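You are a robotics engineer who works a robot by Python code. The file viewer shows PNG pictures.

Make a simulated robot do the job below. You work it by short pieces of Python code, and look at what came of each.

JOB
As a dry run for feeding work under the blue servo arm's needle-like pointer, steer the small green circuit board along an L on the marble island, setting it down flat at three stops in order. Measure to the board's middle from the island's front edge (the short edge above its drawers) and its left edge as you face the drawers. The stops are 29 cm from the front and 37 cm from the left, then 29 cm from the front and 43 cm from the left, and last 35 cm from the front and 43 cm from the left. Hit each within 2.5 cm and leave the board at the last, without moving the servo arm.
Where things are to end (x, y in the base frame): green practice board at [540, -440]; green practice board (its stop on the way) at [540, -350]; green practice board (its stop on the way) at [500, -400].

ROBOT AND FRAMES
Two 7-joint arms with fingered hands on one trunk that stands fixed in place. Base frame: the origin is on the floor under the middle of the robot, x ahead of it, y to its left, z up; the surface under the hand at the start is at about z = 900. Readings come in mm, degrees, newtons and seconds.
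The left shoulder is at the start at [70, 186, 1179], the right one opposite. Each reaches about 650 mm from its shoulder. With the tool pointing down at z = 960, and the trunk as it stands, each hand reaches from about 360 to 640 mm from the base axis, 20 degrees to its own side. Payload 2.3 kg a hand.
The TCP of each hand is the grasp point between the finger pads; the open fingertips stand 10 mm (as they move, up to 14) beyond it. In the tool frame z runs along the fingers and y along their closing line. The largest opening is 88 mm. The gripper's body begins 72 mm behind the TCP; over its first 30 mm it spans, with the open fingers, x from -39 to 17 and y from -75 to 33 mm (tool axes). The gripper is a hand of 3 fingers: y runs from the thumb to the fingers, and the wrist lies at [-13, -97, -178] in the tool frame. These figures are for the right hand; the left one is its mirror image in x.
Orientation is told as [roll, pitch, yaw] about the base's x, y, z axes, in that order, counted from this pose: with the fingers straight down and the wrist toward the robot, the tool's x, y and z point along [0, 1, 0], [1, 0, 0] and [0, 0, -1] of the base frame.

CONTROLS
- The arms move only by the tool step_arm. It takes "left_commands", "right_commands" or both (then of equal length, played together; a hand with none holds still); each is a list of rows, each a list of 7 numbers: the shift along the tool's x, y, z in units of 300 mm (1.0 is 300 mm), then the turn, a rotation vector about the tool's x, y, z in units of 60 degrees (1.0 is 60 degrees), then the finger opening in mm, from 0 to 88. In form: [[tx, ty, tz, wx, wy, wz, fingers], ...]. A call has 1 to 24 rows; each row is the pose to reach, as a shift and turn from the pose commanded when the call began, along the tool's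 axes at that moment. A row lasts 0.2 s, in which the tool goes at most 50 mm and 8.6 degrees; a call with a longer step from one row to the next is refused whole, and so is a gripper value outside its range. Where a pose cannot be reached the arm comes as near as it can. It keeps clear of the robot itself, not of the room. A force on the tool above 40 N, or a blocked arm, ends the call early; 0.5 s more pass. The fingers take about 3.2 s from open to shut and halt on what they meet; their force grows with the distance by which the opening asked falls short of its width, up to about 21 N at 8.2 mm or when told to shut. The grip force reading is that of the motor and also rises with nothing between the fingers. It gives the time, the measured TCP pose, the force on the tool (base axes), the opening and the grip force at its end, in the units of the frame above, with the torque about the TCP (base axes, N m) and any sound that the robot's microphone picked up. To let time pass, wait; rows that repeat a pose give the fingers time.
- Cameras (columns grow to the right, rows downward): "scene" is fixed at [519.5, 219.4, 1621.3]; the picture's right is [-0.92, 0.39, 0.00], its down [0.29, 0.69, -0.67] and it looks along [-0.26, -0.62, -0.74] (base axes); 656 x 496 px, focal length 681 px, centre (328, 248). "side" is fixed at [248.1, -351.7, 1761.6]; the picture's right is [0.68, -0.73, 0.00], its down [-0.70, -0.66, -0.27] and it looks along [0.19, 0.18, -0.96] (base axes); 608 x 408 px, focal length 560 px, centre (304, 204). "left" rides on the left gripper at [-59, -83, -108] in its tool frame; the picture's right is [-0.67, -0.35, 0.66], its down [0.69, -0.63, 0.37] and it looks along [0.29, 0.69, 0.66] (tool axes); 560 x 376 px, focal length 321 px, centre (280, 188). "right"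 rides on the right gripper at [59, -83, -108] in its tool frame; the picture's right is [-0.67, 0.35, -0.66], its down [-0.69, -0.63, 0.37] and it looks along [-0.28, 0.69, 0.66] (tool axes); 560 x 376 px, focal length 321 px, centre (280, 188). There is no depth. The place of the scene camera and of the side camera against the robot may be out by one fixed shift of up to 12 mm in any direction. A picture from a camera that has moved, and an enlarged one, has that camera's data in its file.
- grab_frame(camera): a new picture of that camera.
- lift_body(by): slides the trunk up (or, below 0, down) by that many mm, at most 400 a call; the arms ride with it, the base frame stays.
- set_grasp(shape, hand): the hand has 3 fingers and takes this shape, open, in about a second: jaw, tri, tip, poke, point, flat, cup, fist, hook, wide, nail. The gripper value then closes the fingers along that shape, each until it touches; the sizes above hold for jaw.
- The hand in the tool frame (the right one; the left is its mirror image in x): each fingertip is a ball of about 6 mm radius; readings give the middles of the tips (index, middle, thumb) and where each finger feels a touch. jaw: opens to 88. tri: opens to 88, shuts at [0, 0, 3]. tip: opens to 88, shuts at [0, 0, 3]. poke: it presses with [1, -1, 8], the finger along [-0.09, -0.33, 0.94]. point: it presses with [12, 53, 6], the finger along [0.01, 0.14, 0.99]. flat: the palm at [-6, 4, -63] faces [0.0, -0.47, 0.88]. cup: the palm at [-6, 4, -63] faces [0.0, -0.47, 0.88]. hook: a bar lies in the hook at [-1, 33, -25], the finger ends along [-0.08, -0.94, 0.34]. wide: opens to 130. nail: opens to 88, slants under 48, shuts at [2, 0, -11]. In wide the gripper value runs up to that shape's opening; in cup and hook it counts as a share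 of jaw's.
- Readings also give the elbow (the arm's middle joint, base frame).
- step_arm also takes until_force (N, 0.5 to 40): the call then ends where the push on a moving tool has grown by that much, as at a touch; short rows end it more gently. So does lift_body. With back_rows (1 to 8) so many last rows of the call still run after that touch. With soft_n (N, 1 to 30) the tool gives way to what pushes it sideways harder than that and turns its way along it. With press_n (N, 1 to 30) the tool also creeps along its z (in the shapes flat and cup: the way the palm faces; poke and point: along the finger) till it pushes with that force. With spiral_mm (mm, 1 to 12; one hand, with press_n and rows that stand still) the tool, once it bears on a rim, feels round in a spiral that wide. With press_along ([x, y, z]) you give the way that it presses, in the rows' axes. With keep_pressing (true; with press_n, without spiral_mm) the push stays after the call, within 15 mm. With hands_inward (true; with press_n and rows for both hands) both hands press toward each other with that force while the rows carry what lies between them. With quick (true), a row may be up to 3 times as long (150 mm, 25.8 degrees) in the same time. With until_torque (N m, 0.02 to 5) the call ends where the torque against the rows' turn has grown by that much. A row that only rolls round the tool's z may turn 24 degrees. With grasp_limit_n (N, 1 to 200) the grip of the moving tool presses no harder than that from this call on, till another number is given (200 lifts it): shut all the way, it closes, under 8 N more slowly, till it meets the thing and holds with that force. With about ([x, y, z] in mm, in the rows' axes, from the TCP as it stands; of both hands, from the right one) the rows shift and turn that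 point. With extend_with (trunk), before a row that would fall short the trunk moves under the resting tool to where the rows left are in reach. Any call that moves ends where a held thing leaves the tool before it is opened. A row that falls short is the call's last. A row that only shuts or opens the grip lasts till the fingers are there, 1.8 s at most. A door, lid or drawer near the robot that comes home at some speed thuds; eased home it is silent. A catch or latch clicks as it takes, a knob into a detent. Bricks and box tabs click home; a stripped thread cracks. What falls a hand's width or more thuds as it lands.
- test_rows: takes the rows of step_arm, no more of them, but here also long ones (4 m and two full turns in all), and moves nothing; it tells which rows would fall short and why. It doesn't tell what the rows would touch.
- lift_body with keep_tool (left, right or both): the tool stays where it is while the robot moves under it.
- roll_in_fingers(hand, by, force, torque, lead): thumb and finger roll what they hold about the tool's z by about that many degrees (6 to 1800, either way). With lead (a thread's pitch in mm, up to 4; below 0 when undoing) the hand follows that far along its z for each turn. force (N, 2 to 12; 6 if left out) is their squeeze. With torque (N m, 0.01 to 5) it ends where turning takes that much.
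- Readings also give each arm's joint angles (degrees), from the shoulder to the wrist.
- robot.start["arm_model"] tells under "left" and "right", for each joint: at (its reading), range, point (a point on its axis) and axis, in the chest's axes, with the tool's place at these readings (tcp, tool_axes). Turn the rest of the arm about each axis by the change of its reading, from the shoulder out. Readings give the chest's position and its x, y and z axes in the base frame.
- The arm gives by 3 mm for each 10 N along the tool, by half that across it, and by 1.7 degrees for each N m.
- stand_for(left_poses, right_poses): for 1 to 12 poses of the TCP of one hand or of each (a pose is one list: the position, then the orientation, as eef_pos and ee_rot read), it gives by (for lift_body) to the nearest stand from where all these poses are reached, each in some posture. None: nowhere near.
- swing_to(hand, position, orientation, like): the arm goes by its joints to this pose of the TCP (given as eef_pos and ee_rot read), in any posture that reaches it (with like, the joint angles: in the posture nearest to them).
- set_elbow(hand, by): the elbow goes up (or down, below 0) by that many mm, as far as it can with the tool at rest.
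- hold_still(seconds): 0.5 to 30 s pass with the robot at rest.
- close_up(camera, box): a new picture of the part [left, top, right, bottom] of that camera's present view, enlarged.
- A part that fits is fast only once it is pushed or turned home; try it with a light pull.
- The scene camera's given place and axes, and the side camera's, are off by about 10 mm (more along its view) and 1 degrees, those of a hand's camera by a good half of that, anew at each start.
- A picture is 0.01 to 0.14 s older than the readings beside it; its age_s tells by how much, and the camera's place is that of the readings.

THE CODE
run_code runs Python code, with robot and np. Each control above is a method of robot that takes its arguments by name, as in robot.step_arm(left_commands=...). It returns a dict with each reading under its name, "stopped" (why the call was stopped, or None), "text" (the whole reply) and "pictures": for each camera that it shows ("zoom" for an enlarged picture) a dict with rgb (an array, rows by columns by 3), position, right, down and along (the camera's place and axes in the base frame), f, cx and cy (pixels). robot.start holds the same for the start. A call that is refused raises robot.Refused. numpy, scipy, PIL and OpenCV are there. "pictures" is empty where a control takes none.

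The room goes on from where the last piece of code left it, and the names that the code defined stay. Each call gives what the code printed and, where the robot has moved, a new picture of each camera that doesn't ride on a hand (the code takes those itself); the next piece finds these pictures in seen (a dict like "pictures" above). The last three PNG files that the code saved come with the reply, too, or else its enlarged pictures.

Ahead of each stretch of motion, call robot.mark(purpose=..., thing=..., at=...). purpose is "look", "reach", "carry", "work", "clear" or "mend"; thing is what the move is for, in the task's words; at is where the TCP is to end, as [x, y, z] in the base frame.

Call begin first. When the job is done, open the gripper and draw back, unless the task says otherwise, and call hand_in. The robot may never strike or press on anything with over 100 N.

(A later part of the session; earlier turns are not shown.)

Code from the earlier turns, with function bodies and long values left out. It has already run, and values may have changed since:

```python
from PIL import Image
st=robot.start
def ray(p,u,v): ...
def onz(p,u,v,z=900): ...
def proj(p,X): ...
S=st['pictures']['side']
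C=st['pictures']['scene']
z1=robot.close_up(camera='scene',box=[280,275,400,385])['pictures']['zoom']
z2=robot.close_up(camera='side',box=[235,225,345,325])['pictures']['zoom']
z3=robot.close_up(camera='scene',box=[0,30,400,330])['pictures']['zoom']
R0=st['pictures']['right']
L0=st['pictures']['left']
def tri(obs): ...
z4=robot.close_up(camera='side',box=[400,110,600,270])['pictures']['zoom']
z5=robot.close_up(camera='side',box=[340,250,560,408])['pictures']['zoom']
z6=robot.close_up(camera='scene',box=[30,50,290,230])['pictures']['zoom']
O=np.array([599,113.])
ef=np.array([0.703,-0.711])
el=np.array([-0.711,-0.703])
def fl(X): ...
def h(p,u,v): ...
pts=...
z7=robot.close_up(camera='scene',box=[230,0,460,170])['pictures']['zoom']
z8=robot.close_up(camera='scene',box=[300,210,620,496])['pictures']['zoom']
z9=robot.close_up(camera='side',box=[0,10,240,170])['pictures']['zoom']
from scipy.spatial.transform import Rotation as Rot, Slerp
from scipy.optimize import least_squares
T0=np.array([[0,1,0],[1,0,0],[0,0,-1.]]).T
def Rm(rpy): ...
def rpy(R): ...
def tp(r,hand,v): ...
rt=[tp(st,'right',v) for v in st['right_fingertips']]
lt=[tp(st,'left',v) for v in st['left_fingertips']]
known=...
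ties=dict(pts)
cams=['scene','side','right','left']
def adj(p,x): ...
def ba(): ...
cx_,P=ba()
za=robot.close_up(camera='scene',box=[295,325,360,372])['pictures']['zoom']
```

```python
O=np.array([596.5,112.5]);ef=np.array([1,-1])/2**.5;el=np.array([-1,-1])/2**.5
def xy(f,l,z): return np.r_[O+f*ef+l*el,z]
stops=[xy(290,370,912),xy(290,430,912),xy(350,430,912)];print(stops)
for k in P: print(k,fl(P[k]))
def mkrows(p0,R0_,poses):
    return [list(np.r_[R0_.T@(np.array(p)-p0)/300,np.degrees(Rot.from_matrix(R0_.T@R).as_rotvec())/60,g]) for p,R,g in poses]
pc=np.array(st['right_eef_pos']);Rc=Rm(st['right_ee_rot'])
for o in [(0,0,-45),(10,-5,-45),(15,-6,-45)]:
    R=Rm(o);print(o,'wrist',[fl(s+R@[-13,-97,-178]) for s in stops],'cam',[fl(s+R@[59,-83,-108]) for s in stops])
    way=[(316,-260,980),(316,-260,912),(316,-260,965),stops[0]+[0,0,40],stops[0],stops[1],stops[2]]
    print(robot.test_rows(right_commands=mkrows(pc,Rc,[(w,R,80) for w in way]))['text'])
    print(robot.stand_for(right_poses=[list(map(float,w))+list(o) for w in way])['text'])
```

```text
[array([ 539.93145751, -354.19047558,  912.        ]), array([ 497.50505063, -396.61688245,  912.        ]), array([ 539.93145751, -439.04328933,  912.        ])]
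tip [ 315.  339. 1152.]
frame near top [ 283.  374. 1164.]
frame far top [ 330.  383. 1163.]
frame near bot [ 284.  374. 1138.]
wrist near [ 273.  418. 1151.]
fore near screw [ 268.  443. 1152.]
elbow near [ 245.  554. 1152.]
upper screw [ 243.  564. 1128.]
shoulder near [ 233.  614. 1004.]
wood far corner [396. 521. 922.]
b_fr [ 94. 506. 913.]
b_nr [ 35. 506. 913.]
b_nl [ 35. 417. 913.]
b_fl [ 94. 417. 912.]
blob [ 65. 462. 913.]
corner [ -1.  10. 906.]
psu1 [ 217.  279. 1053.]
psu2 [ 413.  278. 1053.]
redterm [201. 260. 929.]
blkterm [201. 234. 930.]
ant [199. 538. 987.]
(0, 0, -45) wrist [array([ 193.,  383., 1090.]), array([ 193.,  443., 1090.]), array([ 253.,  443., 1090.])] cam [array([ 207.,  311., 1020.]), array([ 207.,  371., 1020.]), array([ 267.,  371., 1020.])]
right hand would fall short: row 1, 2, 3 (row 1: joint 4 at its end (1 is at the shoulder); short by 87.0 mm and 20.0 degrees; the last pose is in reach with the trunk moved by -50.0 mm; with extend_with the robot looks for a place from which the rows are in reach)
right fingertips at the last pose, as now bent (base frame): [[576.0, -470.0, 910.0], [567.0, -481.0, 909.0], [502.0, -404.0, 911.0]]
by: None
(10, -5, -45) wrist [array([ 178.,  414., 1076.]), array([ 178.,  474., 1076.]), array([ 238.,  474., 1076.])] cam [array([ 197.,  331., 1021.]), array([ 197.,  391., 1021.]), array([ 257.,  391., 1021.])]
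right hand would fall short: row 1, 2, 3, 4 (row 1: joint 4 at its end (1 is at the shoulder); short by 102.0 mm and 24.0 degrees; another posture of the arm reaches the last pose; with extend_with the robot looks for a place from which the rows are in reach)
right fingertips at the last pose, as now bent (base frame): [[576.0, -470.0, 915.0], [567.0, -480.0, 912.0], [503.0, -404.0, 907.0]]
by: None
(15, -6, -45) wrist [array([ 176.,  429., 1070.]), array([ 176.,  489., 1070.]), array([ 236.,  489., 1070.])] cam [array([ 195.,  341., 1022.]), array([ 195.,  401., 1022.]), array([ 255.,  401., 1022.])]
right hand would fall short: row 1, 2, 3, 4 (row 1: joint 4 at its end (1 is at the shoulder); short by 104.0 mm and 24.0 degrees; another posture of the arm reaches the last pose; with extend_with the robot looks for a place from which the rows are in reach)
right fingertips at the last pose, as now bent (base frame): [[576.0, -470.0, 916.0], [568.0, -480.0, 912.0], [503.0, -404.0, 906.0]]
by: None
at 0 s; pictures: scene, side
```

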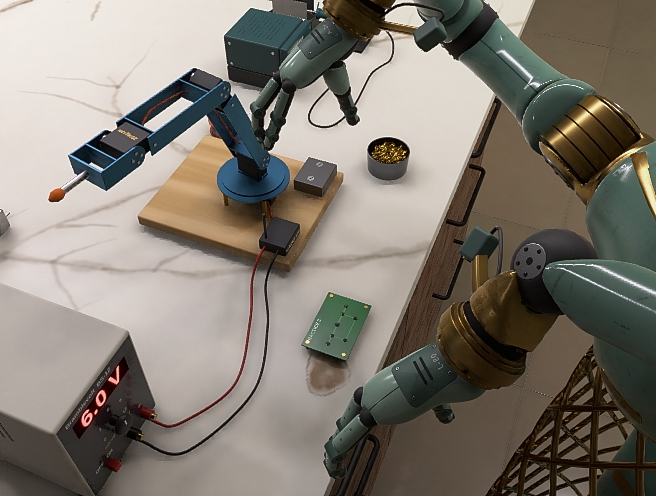

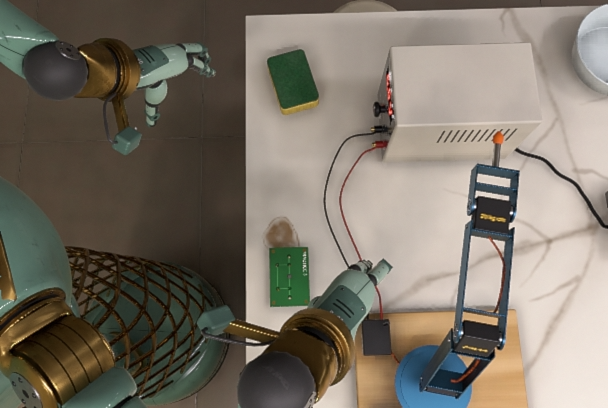

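```python
AM=st['arm_model']
def fk(q,hand='right',chest=None,dz=0):
    m=AM[hand];R=np.eye(3);t=np.zeros(3);pts=[]
    for i in range(7):
        p=np.array(m['point'][i]);a=np.array(m['axis'][i]);a=a/np.linalg.norm(a)
        pts.append(R@p+t)
        Ri=Rot.from_rotvec(a*np.radians(q[i]-m['at'][i])).as_matrix()
        t=R@(p-Ri@p)+t;R=R@Ri
    Cx=np.array(st['chest axes']).T;c=np.array(st['chest position'] if chest is None else chest)+[0,0,dz]
    return Cx@(R@m['tcp']+t)+c,Cx@R@np.array(m['tool_axes']).T,[Cx@p+c for p in pts]
q0=np.array(AM['right']['at']);rg=np.array(AM['right']['range'])
print(fk(q0))
for j4 in [2,10,20,30,60,116,130,144]:
    q=q0.copy();q[3]=j4;pp=fk(q)[2];print(j4,np.linalg.norm(pp[5]-pp[1]))
def ik(p,R,qi,dz=0,w=0.01):
    def r(q):
        a,b,_=fk(q,dz=dz);return np.r_[a-p,np.degrees(Rot.from_matrix(b@R.T).as_rotvec())*3,w*(q-qi)]
    s=least_squares(r,np.clip(qi,rg[:,0]+.1,rg[:,1]-.1),bounds=(rg[:,0],rg[:,1]),max_nfev=60);return s.x,np.linalg.norm(s.fun[:6])
rng=np.random.default_rng(0)
for o in [(10,-5,-45)]:
  for w,dz in [((316,-260,912),0),((316,-260,912),50),((316,-260,912),100),((316,-260,960),100),(stops[0],100),(stops[2],50),(stops[2],0)]:
    sol=[]
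    for i in range(14):
        q,e=ik(np.array(w),Rm(o),q0 if i==0 else rng.uniform(rg[:,0],rg[:,1]),dz)
        if e<1: sol.append((q.round(0),fk(q,dz=dz)[2][3].round(0)))
    print(o,w,dz)
    for s in sorted(sol,key=lambda s:(s[0][5]>0,s[1][2])): print('   ',*s)
```

```text
(array([ 309.73824, -342.8421 , 1157.80116]), array([[ 0.00168272,  1.00002144,  0.0035    ],
       [ 1.0000162 , -0.0016201 , -0.0024    ],
       [-0.00240544,  0.0034952 , -1.00003764]]), [array([  70.30096, -131.4009 , 1178.80206]), array([  70.3016 , -185.1015 , 1178.84096]), array([  67.4904 , -253.591  , 1175.14442]), array([  76.1192, -414.918 , 1183.633 ]), array([ 123.78912, -410.1773 , 1236.5957 ]), array([ 212.3056 , -354.974  , 1335.37996]), array([ 245.56576, -355.1429 , 1291.57218])])
2 440.7928885008368
10 442.39993383499524
20 441.38261120895163
30 437.0113729890546
60 404.2349594206647
116 272.6771653836685
130 228.29070278762515
144 180.57879904825887
(10, -5, -45) (316, -260, 912) 0
(10, -5, -45) (316, -260, 912) 50
    [164. 130. -21. 136.  -6.  87. -87.] [  49. -355. 1075.]
    [ 21.  70. 113. 137.   1.  88. -59.] [ 114. -392. 1140.]
    [ 28.  71. 105. 137.   2.  88. -56.] [ 121. -393. 1146.]
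    [ 53.  71.  77. 137.   5.  87. -47.] [ 145. -394. 1167.]
    [ 99. -23. -21. 137.  12.  63.  65.] [ 285. -103. 1241.]
    [102.  45.  17. 137.  13.  81. -10.] [ 238. -342. 1241.]
(10, -5, -45) (316, -260, 912) 100
    [157. 147. -14. 125. 164. -73.  82.] [  16. -305. 1090.]
    [157. 147. -14. 125. 164. -73.  82.] [  16. -305. 1090.]
    [  93.    9.   -2.  125. -164.  -72. -151.] [ 297. -221. 1268.]
    [170. 127. -36. 125. -11.  78. -75.] [  63. -359. 1129.]
    [ 39.  65.  85. 125.  -3.  82. -45.] [ 142. -382. 1185.]
    [ 58.  62.  61. 125.  -0.  82. -36.] [ 171. -378. 1204.]
    [ 85.  44.  24. 125.   8.  80. -10.] [ 239. -337. 1244.]
    [ 92.  28.  10. 125.  12.  77.   8.] [ 275. -289. 1262.]
    [ 93.  10.  -1. 125.  16.  73.  28.] [ 297. -225. 1268.]
(10, -5, -45) (316, -260, 960) 100
    [ 105.    6.   -5.  136. -164.  -71. -149.] [ 296. -211. 1317.]
    [ 105.    6.   -5.  136. -164.  -71. -149.] [ 295. -212. 1317.]
    [ 34.  71.  98. 136.   2.  87. -54.] [ 127. -394. 1200.]
    [ 98. -23. -22. 136.  12.  63.  65.] [ 285. -103. 1289.]
    [101. -16. -17. 136.  14.  65.  56.] [ 293. -130. 1300.]
    [104.  36.  10. 136.  14.  79.  -0.] [ 259. -315. 1302.]
    [105.   3.  -7. 136.  16.  70.  35.] [ 297. -200. 1316.]
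(10, -5, -45) [ 539.93145751 -354.19047558  912.        ] 100
    [  45.    7. -147.   38.  153.  -38.   27.] [ 242. -224. 1131.]
    [  55.   34.  108.   39. -149.  -37.   79.] [ 239. -295. 1168.]
    [  66.   34.   75.   39. -133.  -31.   93.] [ 251. -296. 1190.]
    [ 78.  10. -23.  39.   5.  -2.  47.] [ 285. -232. 1213.]
    [ 79.  13. -14.  39. -64.  -4. 106.] [ 284. -241. 1216.]
    [ 66.  -2. -74.  39. -69.  19. 172.] [ 277. -201. 1179.]
    [ 62.  35.  87.  39.  41.  33. -92.] [ 247. -297. 1182.]
    [ 69.  33.  64.  39.  52.  28. -83.] [ 256. -293. 1197.]
    [ 73.  31.  48.  39.  60.  24. -77.] [ 263. -287. 1205.]
    [ 78.  25.  23.  39.  74.  17. -68.] [ 273. -272. 1215.]
    [ 79.  13. -14.  39. 118.   4. -75.] [ 284. -240. 1216.]
    [ 80.  20.   9.  39.  84.  12. -63.] [ 279. -260. 1218.]
(10, -5, -45) [ 539.93145751 -439.04328933  912.        ] 50
    [  65.   36.  101.   17. -111.  -29.   41.] [ 252. -301. 1149.]
    [ 69.  36.  80.  18. -93. -26.  43.] [ 254. -301. 1153.]
    [ 75.  23. -35.  18.  53. -20.   5.] [ 264. -287. 1157.]
    [ 74.  33.  39.  17. -51. -20.  38.] [ 257. -298. 1158.]
    [ 76.  26. -11.  17.  19. -18.  16.] [ 262. -291. 1158.]
    [ 76.  28.   2.  18.  -1. -18.  22.] [ 261. -293. 1159.]
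    [ 77.  28.   2.  18.  -1. -18.  22.] [ 261. -293. 1160.]
    [  70.   36.   72.   17.   94.   25. -138.] [ 254. -301. 1154.]
    [  65.   25. -124.    7.  -45.   29. -163.] [ 256. -299. 1156.]
    [  76.   31.   21.   17.  152.   19. -149.] [ 259. -296. 1158.]
(10, -5, -45) [ 539.93145751 -439.04328933  912.        ] 0
    [  80.   49.   76.   42. -110.  -34.   61.] [ 235. -342. 1143.]
    [ 87.  13. -55.  42.  91. -26. -22.] [ 288. -254. 1155.]
    [  59.   45.  131.   42.   41.   47. -132.] [ 227. -335. 1103.]
    [ 76.   9. -85.  42. -62.  38. 164.] [ 286. -242. 1123.]
    [  79.   49.   78.   42.   69.   35. -119.] [ 234. -342. 1142.]
    [ 83.  10. -67.  42. -77.  31. 159.] [ 289. -247. 1143.]
    [  95.   39.   25.   42.  110.   19. -119.] [ 255. -323. 1174.]
    [  97.   26.  -14.   42. -161.   12. -172.] [ 275. -289. 1180.]
at 0 s; pictures: none, as the robot has not moved
```

```python
def margin_best(p,R,dz,qi):
    def r(q):
        a,b,_=fk(q,dz=dz);m=np.minimum(q-rg[:,0],rg[:,1]-q)
        return np.r_[a-p,np.degrees(Rot.from_matrix(b@R.T).as_rotvec())*3,0.3*np.exp(-m[[0,1,2,4,5,6]]/20)]
    s=least_squares(r,qi,bounds=(rg[:,0],rg[:,1]),max_nfev=80);return s.x.round(0),round(np.linalg.norm(s.fun[:6]),1),fk(s.x,dz=dz)[2][3].round(0)
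for ro in [-20,-10,0]:
  for dz in [0,40,80]:
    print(ro,dz,*margin_best(np.array([316,-260,912]),Rm((ro,-4,-45)),dz,np.array([100,50,30,130,-140,-90,-120.])))
```

```text
-20 0 [ 124.  -23.   -6.  135. -129.  -32. -172.] 17.5 [ 258.  -98. 1279.]
-20 40 [ 113.  -23.   -7.  127. -126.  -34. -172.] 13.4 [ 274.  -98. 1281.]
-20 80 [ 102.  -23.   -9.  119. -123.  -36. -172.] 11.4 [ 282.  -99. 1282.]
-10 0 [ 126.  -19.   -5.  137. -134.  -35. -166.] 0.0 [ 260. -112. 1286.]
-10 40 [ 114.  -17.   -5.  130. -134.  -42. -165.] 0.0 [ 281. -122. 1287.]
-10 80 [ 103.  -15.   -6.  122. -134.  -45. -164.] 0.0 [ 291. -127. 1287.]
0 0 [ 125.   -5.   -5.  142. -150.  -51. -158.] 0.0 [ 271. -167. 1290.]
0 40 [ 113.   -4.   -4.  135. -150.  -56. -156.] 0.0 [ 290. -171. 1286.]
0 80 [ 102.   -4.   -4.  127. -150.  -58. -154.] 0.0 [ 299. -171. 1283.]
at 0 s; pictures: none, as the robot has not moved
```

```python
ORI=(8,-5,-45);RG=Rm(ORI)
for dz,w in [(100,(316,-260,965)),(100,(330,-275,985))]:
  for qi in ([58,62,61,125,0,82,-36],[100,50,20,135,10,80,-10],[90,75,45,135,10,85,-40]):
    q1,e=ik(np.array(w),RG,np.array(qi,float),dz)
    print(dz,w,q1.round(0),round(e,1))
    for s in np.linspace(0,1,11):
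        q=q0+(q1-q0)*s;p,R,pp=fk(q,dz=dz)
        print('   ',round(s,1),p.round(0),'fl',fl(p),'tip',fl(p+R@[0,60,5]),'thumb',fl(p+R@[0,-55,5]),'cam',fl(p+R@[59,-83,-108]),'elbow',pp[3].round(0))
```

```text
28.] tip [   8.  290. 1237.] thumb [ -19.  399. 1212.] cam [ -26.  453. 1330.] elbow [ 124. -406. 1311.]
    0.4 [ 354.  -87. 1224.] fl [ -31.  313. 1224.] tip [ -16.  256. 1237.] thumb [ -50.  361. 1206.] cam [ -35.  429. 1317.] elbow [ 141. -401. 1316.]
    0.5 [ 370.  -63. 1211.] fl [ -36.  284. 1211.] tip [ -11.  230. 1223.] thumb [ -65.  329. 1195.] cam [ -39.  405. 1298.] elbow [ 159. -394. 1317.]
    0.6 [ 392.  -61. 1178.] fl [ -22.  267. 1178.] tip [  14.  219. 1185.] thumb [ -61.  304. 1168.] cam [ -37.  383. 1269.] elbow [ 176. -386. 1316.]
    0.7 [ 407.  -81. 1123.] fl [   3.  270. 1123.] tip [  50.  233. 1122.] thumb [ -45.  298. 1120.] cam [ -33.  368. 1229.] elbow [ 192. -377. 1313.]
    0.8 [ 401. -123. 1056.] fl [  28.  305. 1056.] tip [  83.  281. 1049.] thumb [ -25.  320. 1056.] cam [ -29.  366. 1178.] elbow [ 208. -367. 1307.]
    0.9 [ 369. -185.  996.] fl [ 49. 372. 996.] tip [108. 362. 989.] thumb [ -6. 376. 994.] cam [ -28.  383. 1123.] elbow [ 222. -357. 1300.]
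    1.0 [ 316. -260.  965.] fl [ 65. 462. 965.] tip [125. 461. 965.] thumb [ 11. 461. 955.] cam [ -28.  418. 1072.] elbow [ 235. -345. 1290.]
100 (316, -260, 965) [ 83.  63.  45. 137.  11.  87. -36.] 0.0
    0.0 [ 310. -343. 1258.] fl [ 119.  525. 1258.] tip [ 162.  482. 1253.] thumb [  80.  564. 1253.] cam [  18.  542. 1365.] elbow [  76. -415. 1284.]
    0.1 [ 339. -274. 1246.] fl [  91.  455. 1246.] tip [ 119.  402. 1246.] thumb [  65.  503. 1236.] cam [   6.  515. 1352.] elbow [  86. -414. 1291.]
    0.2 [ 352. -205. 1239.] fl [  52.  398. 1239.] tip [  68.  340. 1247.] thumb [  35.  448. 1223.] cam [  -6.  491. 1339.] elbow [  97. -413. 1295.]
    0.3 [ 359. -148. 1240.] fl [  17.  353. 1240.] tip [  28.  296. 1257.] thumb [   2.  401. 1217.] cam [ -17.  468. 1327.] elbow [ 109. -411. 1298.]
    0.4 [ 371. -110. 1244.] fl [  -2.  317. 1244.] tip [  14.  264. 1267.] thumb [ -21.  361. 1216.] cam [ -24.  446. 1314.] elbow [ 122. -408. 1298.]
    0.5 [ 393.  -94. 1238.] fl [   2.  290. 1238.] tip [  28.  242. 1264.] thumb [ -27.  328. 1209.] cam [ -25.  423. 1298.] elbow [ 134. -405. 1295.]
    0.6 [ 419.  -99. 1211.] fl [  24.  275. 1211.] tip [  62.  234. 1233.] thumb [ -16.  305. 1186.] cam [ -22.  401. 1273.] elbow [ 147. -402. 1290.]
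    0.7 [ 436. -121. 1158.] fl [  52.  279. 1158.] tip [ 101.  248. 1172.] thumb [   4.  299. 1140.] cam [ -16.  384. 1237.] elbow [ 158. -398. 1283.]
    0.8 [ 428. -158. 1087.] fl [  73.  310. 1087.] tip [ 129.  291. 1093.] thumb [  20.  321. 1075.] cam [ -13.  378. 1188.] elbow [ 168. -393. 1273.]
    0.9 [ 387. -206. 1015.] fl [  77.  373. 1015.] tip [ 137.  365. 1016.] thumb [  23.  376. 1006.] cam [ -15.  388. 1130.] elbow [ 177. -388. 1261.]
    1.0 [ 316. -260.  965.] fl [ 65. 462. 965.] tip [125. 461. 965.] thumb [ 11. 461. 955.] cam [ -28.  418. 1072.] elbow [ 184. -382. 1248.]
100 (330, -275, 985) [ 71.  73.  68. 137.  14.  85. -51.] 0.0
    0.0 [ 310. -343. 1258.] fl [ 119.  525. 1258.] tip [ 162.  482. 1253.] thumb [  80.  564. 1253.] cam [  18.  542. 1365.] elbow [  76. -415. 1284.]
    0.1 [ 337. -277. 1248.] fl [  92.  459. 1248.] tip [ 119.  405. 1250.] thumb [  67.  507. 1238.] cam [   6.  520. 1353.] elbow [  83. -415. 1288.]
    0.2 [ 350. -212. 1247.] fl [  56.  404. 1247.] tip [  71.  346. 1257.] thumb [  40.  453. 1228.] cam [  -5.  500. 1341.] elbow [  91. -414. 1291.]
    0.3 [ 359. -159. 1254.] fl [  24.  360. 1254.] tip [  34.  304. 1275.] thumb [  12.  406. 1227.] cam [ -14.  481. 1331.] elbow [ 100. -413. 1292.]
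    0.4 [ 373. -126. 1264.] fl [  11.  326. 1264.] tip [  24.  276. 1294.] thumb [  -6.  367. 1230.] cam [ -19.  460. 1321.] elbow [ 109. -412. 1290.]
    0.5 [ 398. -115. 1265.] fl [  20.  301. 1265.] tip [  44.  257. 1299.] thumb [  -6.  334. 1229.] cam [ -19.  438. 1308.] elbow [ 117. -410. 1287.]
    0.6 [ 427. -125. 1245.] fl [  48.  288. 1245.] tip [  85.  252. 1276.] thumb [  11.  313. 1212.] cam [ -13.  416. 1288.] elbow [ 126. -408. 1282.]
    0.7 [ 448. -152. 1196.] fl [  82.  292. 1196.] tip [ 130.  265. 1220.] thumb [  36.  308. 1170.] cam [  -3.  397. 1256.] elbow [ 134. -406. 1274.]
    0.8 [ 445. -189. 1124.] fl [ 106.  321. 1124.] tip [ 162.  303. 1139.] thumb [  55.  329. 1105.] cam [   5.  388. 1210.] elbow [ 140. -404. 1265.]
    0.9 [ 405. -232. 1046.] fl [ 108.  379. 1046.] tip [ 168.  371. 1053.] thumb [  55.  381. 1032.] cam [   6.  393. 1153.] elbow [ 145. -401. 1254.]
    1.0 [ 330. -275.  985.] fl [ 86. 462. 985.] tip [146. 462. 985.] thumb [ 31. 462. 975.] cam [  -7.  419. 1092.] elbow [ 148. -398. 1242.]
100 (330, -275, 985) [112.  50.  15. 137.  18.  76. -20.] 0.0
    0.0 [ 310. -343. 1258.] fl [ 119.  525. 1258.] tip [ 162.  482. 1253.] thumb [  80.  564. 1253.] cam [  18.  542. 1365.] elbow [  76. -415. 1284.]
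    0.1 [ 336. -269. 1245.] fl [  85.  454. 1245.] tip [ 113.  400. 1243.] thumb [  59.  502. 1237.] cam [   3.  511. 1354.] elbow [  90. -414. 1294.]
    0.2 [ 343. -197. 1236.] fl [  40.  397. 1236.] tip [  55.  339. 1239.] thumb [  23.  449. 1224.] cam [ -13.  484. 1344.] elbow [ 104. -411. 1304.]
    0.3 [ 344. -136. 1233.] fl [  -3.  354. 1233.] tip [   8.  296. 1242.] thumb [ -16.  405. 1216.] cam [ -26.  460. 1334.] elbow [ 119. -408. 1311.]
    0.4 [ 350.  -93. 1232.] fl [ -29.  320. 1232.] tip [ -15.  263. 1246.] thumb [ -47.  368. 1213.] cam [ -35.  437. 1323.] elbow [ 134. -403. 1316.]
    0.5 [ 367.  -71. 1223.] fl [ -33.  292. 1223.] tip [ -10.  238. 1237.] thumb [ -60.  336. 1204.] cam [ -38.  414. 1307.] elbow [ 149. -397. 1320.]
    0.6 [ 391.  -69. 1194.] fl [ -17.  274. 1194.] tip [  18.  225. 1204.] thumb [ -54.  312. 1181.] cam [ -35.  392. 1282.] elbow [ 164. -390. 1322.]
    0.7 [ 410.  -90. 1144.] fl [  11.  275. 1144.] tip [  57.  236. 1146.] thumb [ -35.  304. 1137.] cam [ -28.  376. 1245.] elbow [ 179. -383. 1323.]
    0.8 [ 410. -133. 1079.] fl [  42.  306. 1079.] tip [  96.  280. 1075.] thumb [ -11.  323. 1076.] cam [ -20.  371. 1197.] elbow [ 193. -375. 1321.]
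    0.9 [ 382. -198. 1019.] fl [  68.  371. 1019.] tip [ 126.  359. 1014.] thumb [  13.  377. 1016.] cam [ -13.  385. 1143.] elbow [ 207. -366. 1319.]
    1.0 [ 330. -275.  985.] fl [ 86. 462. 985.] tip [146. 462. 985.] thumb [ 31. 462. 975.] cam [  -7.  419. 1092.] elbow [ 219. -356. 1315.]
100 (330, -275, 985) [ 90.  69.  46. 137.  15.  83. -43.] 0.0
    0.0 [ 310. -343. 1258.] fl [ 119.  525. 1258.] tip [ 162.  482. 1253.] thumb [  80.  564. 1253.] cam [  18.  542. 1365.] elbow [  76. -415. 1284.]
    0.1 [ 337. -275. 1247.] fl [  90.  458. 1247.] tip [ 118.  404. 1248.] thumb [  65.  506. 1238.] cam [   5.  518. 1353.] elbow [  84. -414. 1289.]
    0.2 [ 349. -209. 1244.] fl [  52.  402. 1244.] tip [  67.  345. 1253.] thumb [  36.  452. 1227.] cam [  -7.  497. 1342.] elbow [  93. -413. 1293.]
    0.3 [ 356. -154. 1249.] fl [  18.  359. 1249.] tip [  29.  302. 1268.] thumb [   5.  406. 1225.] cam [ -16.  477. 1332.] elbow [ 103. -412. 1295.]
    0.4 [ 369. -119. 1257.] fl [   2.  325. 1257.] tip [  17.  272. 1284.] thumb [ -15.  367. 1227.] cam [ -22.  456. 1322.] elbow [ 113. -410. 1295.]
    0.5 [ 392. -105. 1256.] fl [   9.  299. 1256.] tip [  34.  252. 1285.] thumb [ -18.  334. 1224.] cam [ -22.  434. 1309.] elbow [ 123. -408. 1294.]
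    0.6 [ 421. -113. 1234.] fl [  35.  283. 1234.] tip [  72.  244. 1260.] thumb [  -3.  312. 1205.] cam [ -17.  412. 1288.] elbow [ 133. -406. 1291.]
    0.7 [ 442. -137. 1184.] fl [  67.  286. 1184.] tip [ 116.  256. 1203.] thumb [  20.  306. 1162.] cam [  -8.  393. 1255.] elbow [ 143. -403. 1286.]
    0.8 [ 439. -176. 1114.] fl [  92.  316. 1114.] tip [ 148.  296. 1125.] thumb [  40.  326. 1099.] cam [   0.  384. 1208.] elbow [ 151. -400. 1280.]
    0.9 [ 401. -223. 1040.] fl [  99.  376. 1040.] tip [ 159.  367. 1044.] thumb [  45.  379. 1029.] cam [   2.  391. 1151.] elbow [ 159. -397. 1272.]
    1.0 [ 330. -275.  985.] fl [ 86. 462. 985.] tip [146. 462. 985.] thumb [ 31. 462. 975.] cam [  -7.  419. 1092.] elbow [ 166. -393. 1262.]
at 0 s; pictures: none, as the robot has not moved
```

```python
robot.mark(purpose='reach',thing='green circuit board',at=[316,-260,914])
r=robot.lift_body(by=100);print(r['text'])
hov=[328,-272,980]
q1,e=ik(np.array(hov),RG,np.array([68,72,68,137,12,85,-50.]),100);print(q1,e)
try:
    r=robot.swing_to(hand='right',position=hov,orientation=list(ORI),like=[float(a) for a in q1]);print(r['text'])
except robot.Refused as ex: print('refused',ex)
R1=robot.grab_frame(camera='right')['pictures']['right'];R1['n']='right'
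def sv(p,n,k=2): Image.fromarray(p['rgb']).resize((p['rgb'].shape[1]*k,p['rgb'].shape[0]*k),Image.LANCZOS).save(n+'.png')
sv(R1,'R1')
```

```text
time_s: 1.8
left_eef_pos: [373.2, -18.3, 1200.8]
left_ee_rot: [0.1, 0.2, 0.0]
left_ft_force: [0.0, -0.1, -0.1]
left_torque: [0.04, -0.02, -0.01]
left_grip_width: 87.4
left_grip_force: 0.1
left_shape: jaw
left_fingertips: [[-4.5, 48.4, 1.8], [9.5, 49.9, 3.0], [0.0, -50.2, 0.7]]
left_joint angles: [139.4, 7.3, 67.6, 108.6, 95.6, 66.6, -82.2]
left_elbow: [229.1, 196.3, 1445.4]
right_eef_pos: [313.2, -347.0, 1255.1]
right_ee_rot: [0.2, 0.0, -0.1]
right_ft_force: [0.5, -0.4, 0.2]
right_torque: [0.01, -0.02, 0.02]
right_grip_width: 87.7
right_grip_force: 0.0
right_shape: jaw
right_fingertips: [[4.7, 49.5, 2.6], [-9.2, 50.3, 3.9], [-0.2, -49.8, 0.5]]
right_joint angles: [141.0, 93.8, 86.8, 116.5, -86.1, -100.0, 23.1]
right_elbow: [78.3, -415.3, 1283.4]
trunk travel left (down, up): [-837.0, 3.0]
chest position: [3.7, -3.8, 1278.0]
chest axes: [[1.0, 0.0, -0.0031], [0.0, 1.0, 0.0031], [0.0031, -0.0031, 1.0]]
[ 68.39330696  72.37149972  68.38637335 136.80306789  12.50532206
  85.776992   -49.70941504] 6.063176868268244e-05
time_s: 6.0
left_eef_pos: [372.8, -17.9, 1201.0]
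left_ee_rot: [0.1, 0.2, 0.0]
left_ft_force: [-1.2, -0.5, -0.3]
left_torque: [0.02, -0.01, 0.04]
left_grip_width: 87.4
left_grip_force: 0.1
left_shape: jaw
left_fingertips: [[-4.5, 48.4, 1.8], [9.5, 49.9, 3.0], [0.0, -50.2, 0.7]]
left_joint angles: [139.5, 7.1, 67.6, 108.9, 95.5, 66.6, -81.7]
left_elbow: [225.4, 191.1, 1448.2]
right_eef_pos: [327.6, -271.3, 980.8]
right_ee_rot: [8.0, -4.9, -45.1]
right_ft_force: [0.1, 0.2, 0.8]
right_torque: [-0.01, 0.0, 0.03]
right_grip_width: 87.8
right_grip_force: 0.0
right_shape: jaw
right_fingertips: [[4.7, 49.5, 2.6], [-9.2, 50.3, 3.9], [-0.2, -49.8, 0.5]]
right_joint angles: [72.0, 71.3, 64.0, 137.9, 12.5, 87.1, -47.6]
right_elbow: [155.7, -397.0, 1240.7]
trunk travel left (down, up): [-837.0, 3.0]
chest position: [3.9, -4.2, 1279.2]
chest axes: [[1.0, 0.0, -0.0037], [0.0, 1.0, 0.0024], [0.0037, -0.0024, 1.0]]
at 6 s; pictures: scene, side, R1.png
```

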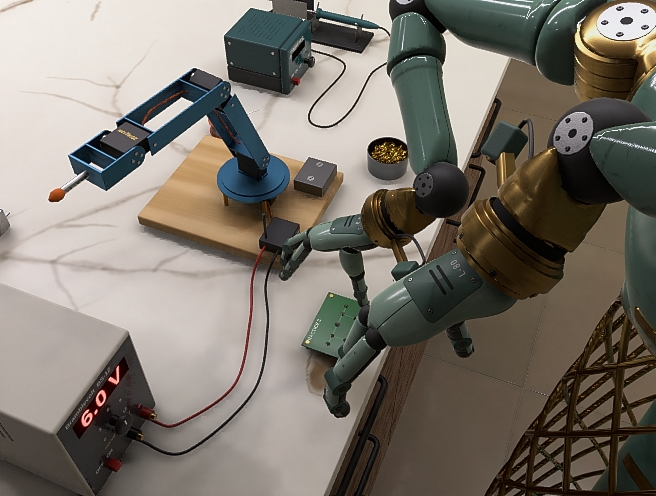

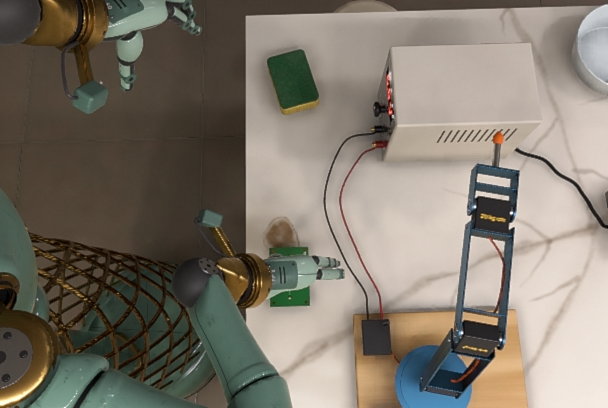

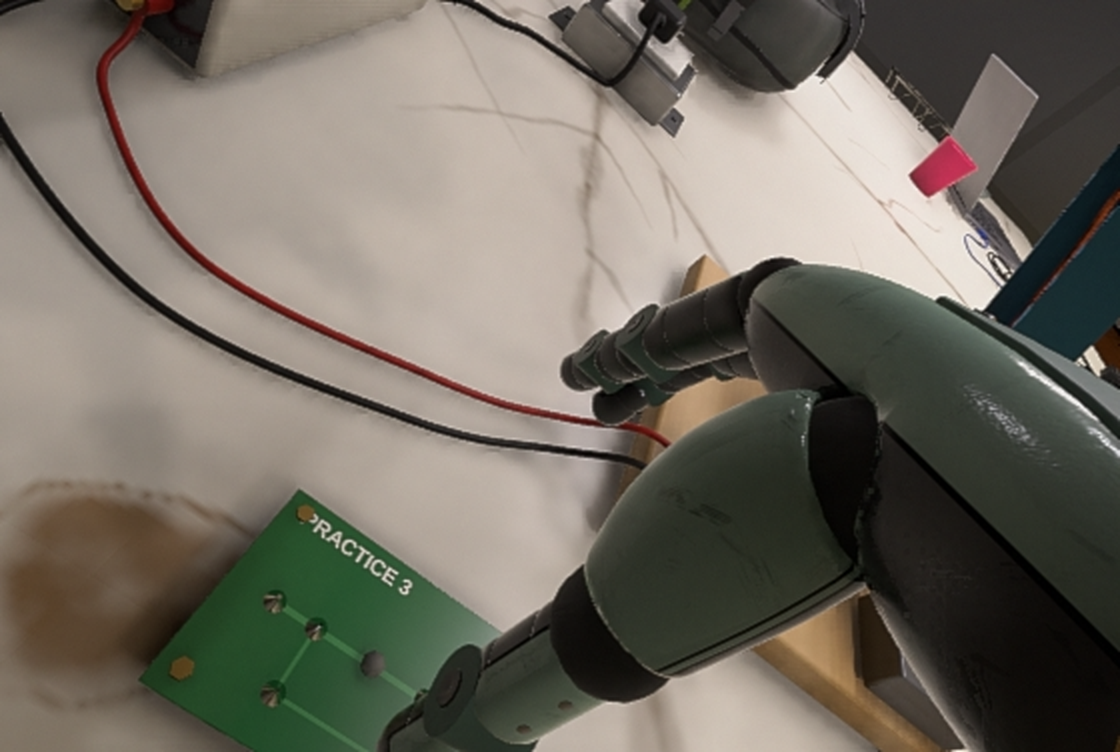

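```python
for k,uv in {'b_fl':(299,489),'b_nl':(138,680),'blob':(372,663),'wood far corner':(706,256)}.items():
    print(k,proj(adj(R1,cx_),P[k])*2,uv,onz(adj(R1,cx_),uv[0]/2,uv[1]/2,P[k][2]))
    ties[k]=ties[k]+[h(R1,*uv)]
cx_,P=ba()
for k in P: print(k,P[k].round(1),fl(P[k]))
bc=np.mean([P[k] for k in ['b_fl','b_nl','b_fr','b_nr']],0);print(bc)
pc=np.array(hov,float);Rc=RG
way=[(316,-260,940),(316,-260,912),(320,-264,960),xy(180,415,960),stops[0]+[0,0,30],stops[0],stops[1]]
print(robot.test_rows(right_commands=mkrows(pc,Rc,[(w,RG,80) for w in way]))['text'])
q=np.array(r['right_joint angles'])
for w,dz in [(w,100) for w in way[:4]]+[(way[3],50),(way[3],10),(way[4],10),(way[5],10),(way[6],10),(stops[2],10)]:
    q,e=ik(np.array(w),RG,q,dz);print(fl(w),dz,q.round(0),round(e,1),fl(fk(q,dz=dz)[2][3]))
zb=robot.close_up(camera='scene',box=[260,170,440,330])['pictures']['zoom'];zb['n']='scene';sv(zb,'zb')
print([proj(adj(zb,cx_),tp(r,'right',v))*2 for v in r['right_fingertips']])
```

```text
b_fl [300.65180392 485.27167988] (299, 489) [ 367.2704977  -247.9510815   911.85295032]
b_nl [141.81176311 671.5228705 ] (138, 680) [ 324.69358004 -206.06527763  912.51837959]
blob [374.86494942 659.11374858] (372, 663) [ 315.00074414 -258.7618928   913.42070329]
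wood far corner [706.30038228 255.44295865] (706, 256) [ 507.89895308 -535.33741513  922.10359177]
cost 15.62687682670964 1.8843674541160378
[[-7.77 -8.97 17.41  0.07 -0.07 -0.43]
 [ 3.35 -3.47  3.14 -0.77 -0.23 -0.28]
 [ 3.85 -3.09  0.14  0.94 -0.19  0.11]
 [-0.58  1.15 -7.77  0.08  0.04  0.16]]
tip [ 579.5 -349.9 1150.9] [ 315.  339. 1151.]
frame near top [ 532.8 -352.  1163.4] [ 283.  374. 1163.]
frame far top [ 559.2 -391.8 1162.4] [ 330.  383. 1162.]
frame near bot [ 532.7 -353.2 1137.5] [ 284.  374. 1138.]
wrist near [ 494.6 -376.1 1150.6] [ 273.  418. 1151.]
fore near screw [ 473.1 -390.2 1150.8] [ 268.  443. 1151.]
elbow near [ 377.9 -452.4 1151.3] [ 245.  554. 1151.]
upper screw [ 369.6 -457.8 1127.4] [ 243.  564. 1127.]
shoulder near [ 327.  -486.8 1002.4] [ 233.  614. 1002.]
wood far corner [ 508.3 -536.   920.4] [396. 521. 920.]
b_fr [ 305.  -311.6  912.3] [ 94. 506. 912.]
b_nr [ 262.9 -269.6  912.3] [ 34. 506. 912.]
b_nl [ 325.6 -206.3  911.6] [ 34. 417. 912.]
b_fl [ 368.  -248.1  911.3] [ 93. 417. 911.]
blob [ 315.4 -259.2  912.8] [ 64. 462. 913.]
corner [588.9 106.5 906.1] [ -1.  10. 906.]
psu1 [ 552.7 -237.6 1052.2] [ 217.  279. 1052.]
psu2 [ 692.3 -376.7 1051.4] [ 414.  278. 1051.]
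redterm [ 554.6 -213.6  927.7] [201. 260. 928.]
blkterm [ 572.4 -194.8  928.5] [200. 234. 928.]
ant [ 356.9 -408.4  986. ] [199. 538. 986.]
[ 315.38159752 -258.89657733  911.86717844]
every row is in reach
right fingertips at the last pose, as now bent (base frame): [[536.0, -428.0, 915.0], [527.0, -438.0, 912.0], [462.0, -361.0, 907.0]]
[ 65. 462. 940.] 100 [ 64.  65.  61. 131.   6.  86. -40.] 0.0 [  49.  652. 1218.]
[ 65. 462. 912.] 100 [ 60.  61.  60. 124.   3.  84. -36.] 0.0 [  48.  641. 1204.]
[ 71. 462. 960.] 100 [ 67.  68.  63. 135.   9.  87. -44.] 0.0 [  48.  662. 1229.]
[180. 415. 960.] 100 [ 75.  62.  69. 105.  24.  65. -60.] 0.0 [  59.  632. 1239.]
[180. 415. 960.] 50 [ 83.  67.  72. 112.  32.  70. -67.] 0.0 [  58.  648. 1208.]
[180. 415. 960.] 10 [ 89.  69.  75. 116.  38.  75. -73.] 0.0 [  56.  657. 1181.]
[290. 370. 942.] 10 [ 84.  49.  78.  68.  50.  54. -94.] 0.0 [  67.  578. 1167.]
[290. 370. 912.] 10 [ 80.  47.  77.  64.  48.  49. -91.] 0.0 [  65.  570. 1153.]
[290. 430. 912.] 10 [ 80.  61.  76.  76.  45.  47. -91.] 0.0 [  63.  625. 1160.]
[350. 430. 912.] 10 [  75.   46.   84.   38.   66.   36. -122.] 0.0 [  63.  569. 1142.]
[array([253.24492705, 654.76913423]), array([278.41548825, 614.27413448]), array([739.18266566, 816.09849223])]
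at 6 s; pictures: scene, side, zb.png
```

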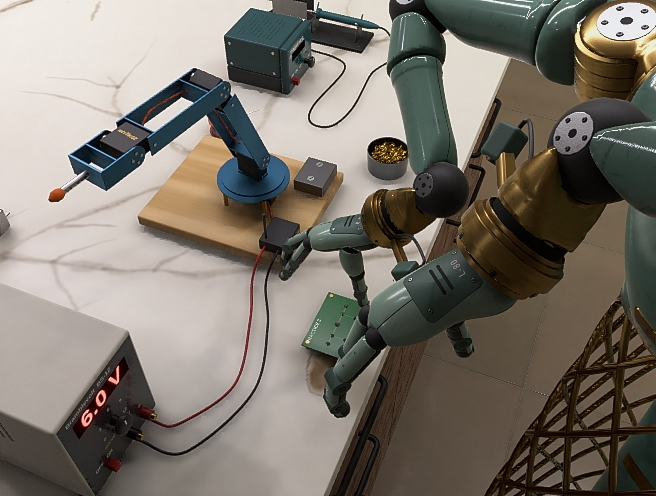

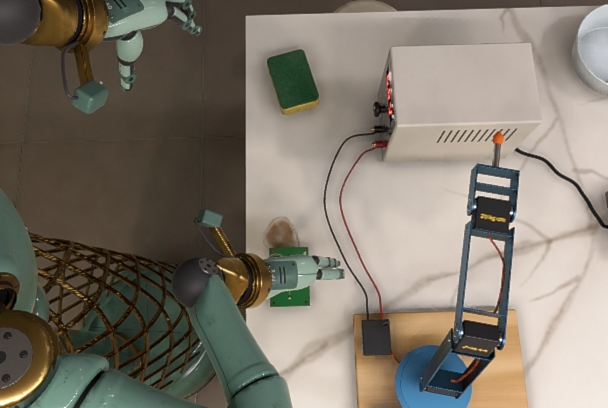

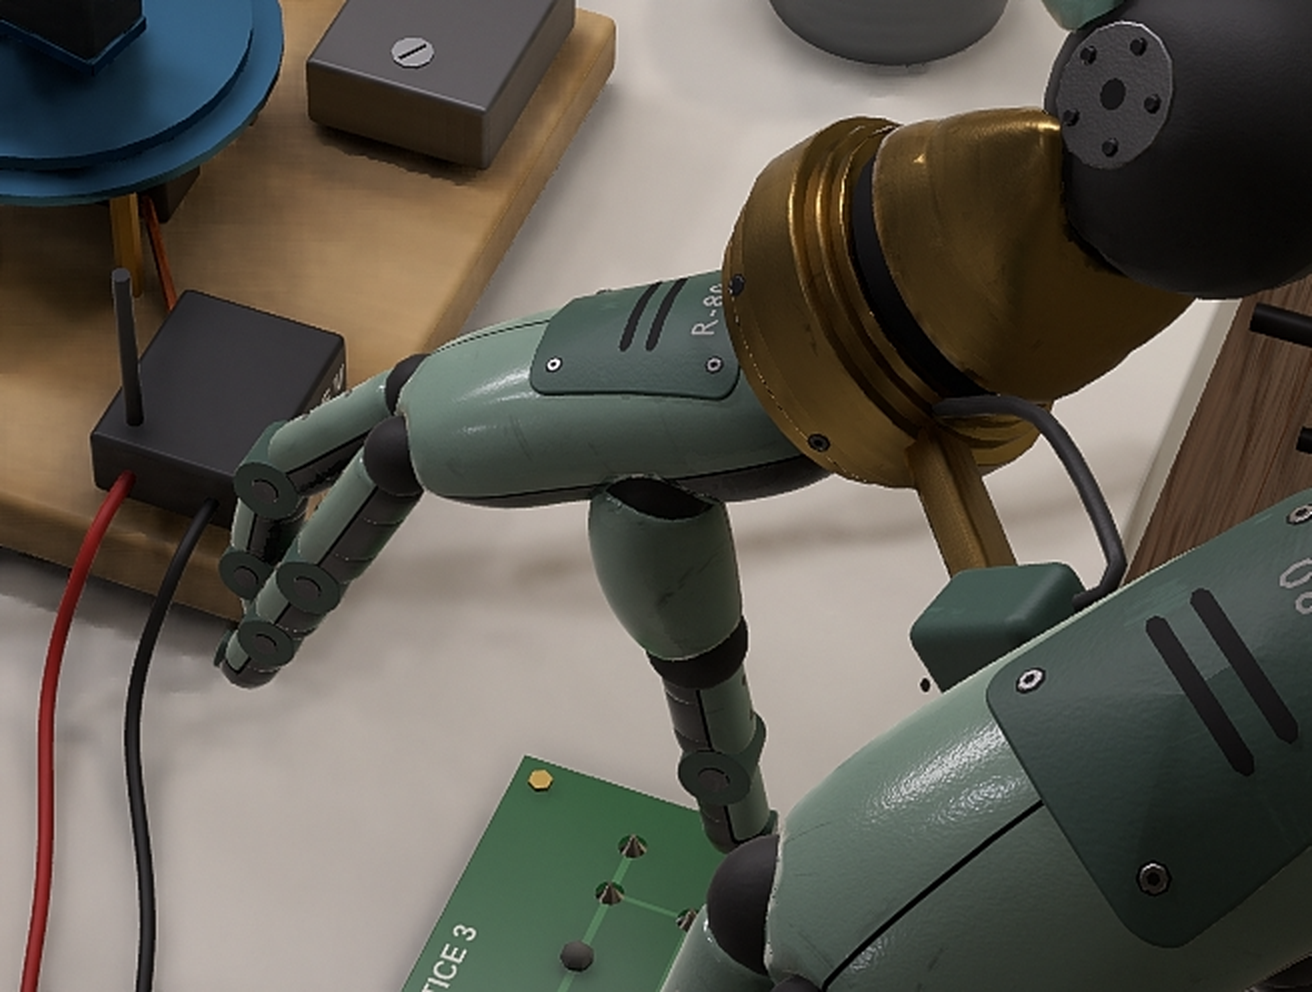

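```python
gc=88
def show(r):
    print('stopped',r['stopped'])
    print('\n'.join(l for l in r['text'].split('\n') if not l.startswith(('left_','chest axes','right_shape'))))
    print('tips',[fl(tp(r,'right',v)) for v in r['right_fingertips']],[round(tp(r,'right',v)[2],1) for v in r['right_fingertips']],'tcp',fl(r['right_eef_pos']),'wrist',fl(tp(r,'right',[-13,-97,-178])))
def go(poses,**kw):
    global pc,Rc,gc,r
    r=robot.step_arm(right_commands=[[float(a) for a in row] for row in mkrows(pc,Rc,poses)],**kw)
    pc,Rc,gc=np.array(poses[-1][0],float),poses[-1][1],poses[-1][2]
    if r['stopped']: pc,Rc=np.array(r['right_eef_pos']),Rm(r['right_ee_rot'])
    show(r);return r
def rcam(n):
    p=robot.grab_frame(camera='right')['pictures']['right'];p['n']='right';sv(p,n);return p
G=np.array([315.5,-258.5])
RG=Rm((8,-4,-45))
go([((324,-268,971),RG,84),((319,-262,956),RG,80),((*G,941),RG,76),((*G,929),RG,74),((*G,922),RG,74)])
R2=rcam('R2')
```

```text
stopped None
time_s: 7.4
right_eef_pos: [315.5, -258.2, 922.0]
right_ee_rot: [8.2, -4.2, -45.2]
right_ft_force: [-0.9, -0.2, 0.0]
right_torque: [0.02, -0.01, 0.01]
right_grip_width: 74.2
right_grip_force: 0.0
right_fingertips: [[4.7, 41.2, 3.6], [-8.6, 43.3, 3.0], [-0.3, -42.1, 2.8]]
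right_joint angles: [62.6, 61.3, 59.1, 127.8, 4.1, 85.4, -36.5]
right_elbow: [176.5, -377.4, 1210.9]
right joints allow a turn about the tool's z of: [270.0, -80.0]
trunk travel left (down, up): [-837.0, 3.0]
chest position: [4.1, -4.1, 1279.2]
tips [array([105., 456., 922.]), array([107., 469., 921.]), array([ 22., 461., 916.])] [np.float64(922.1), np.float64(921.0), np.float64(916.1)] tcp [ 63. 461. 922.] wrist [ -46.  499. 1089.]
at 7 s; pictures: scene, side, R2.png
```

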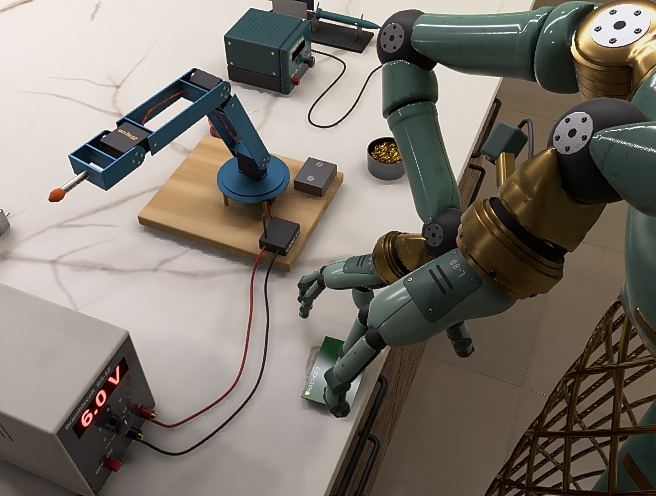

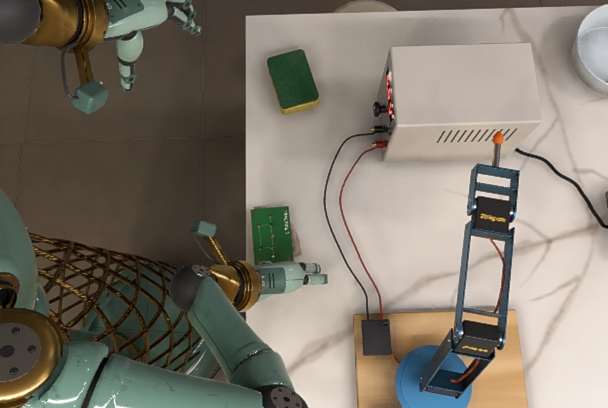

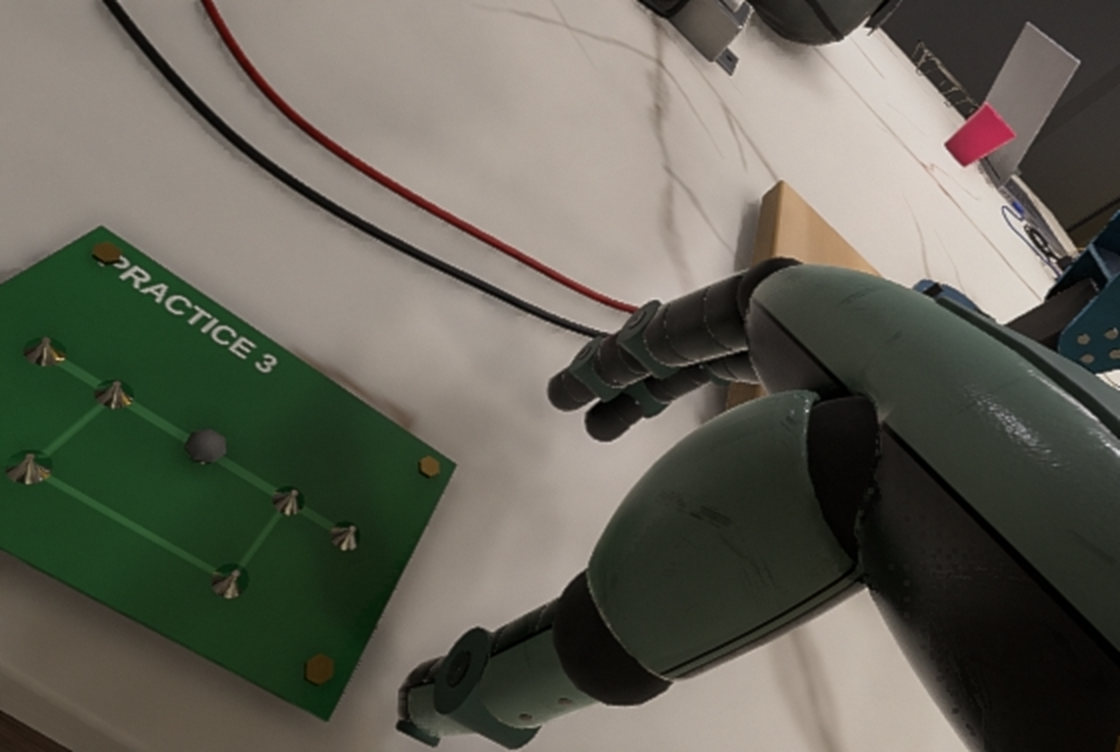

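```python
zc=robot.close_up(camera='side',box=[225,190,345,300])['pictures']['zoom'];zc['n']='side';sv(zc,'zc')
zd=robot.close_up(camera='scene',box=[260,260,420,420])['pictures']['zoom'];zd['n']='scene';sv(zd,'zd')
R3=rcam('R3')
for uv in [(102,225),(457,464),(328,721),(206,446)]:
    X=onz(adj(R2,cx_),uv[0]/2,uv[1]/2,911.8);print(X,fl(X))
```

```text
[ 394.3994947  -179.94297746  911.8       ] [ 64. 350. 912.]
[ 335.70696762 -248.25553145  911.8       ] [ 71. 440. 912.]
[ 290.05207131 -209.09449846  911.8       ] [ 11. 444. 912.]
[ 342.89285169 -194.88380344  911.8       ] [ 38. 397. 912.]
at 7 s; pictures: zc.png, zd.png, R3.png
```

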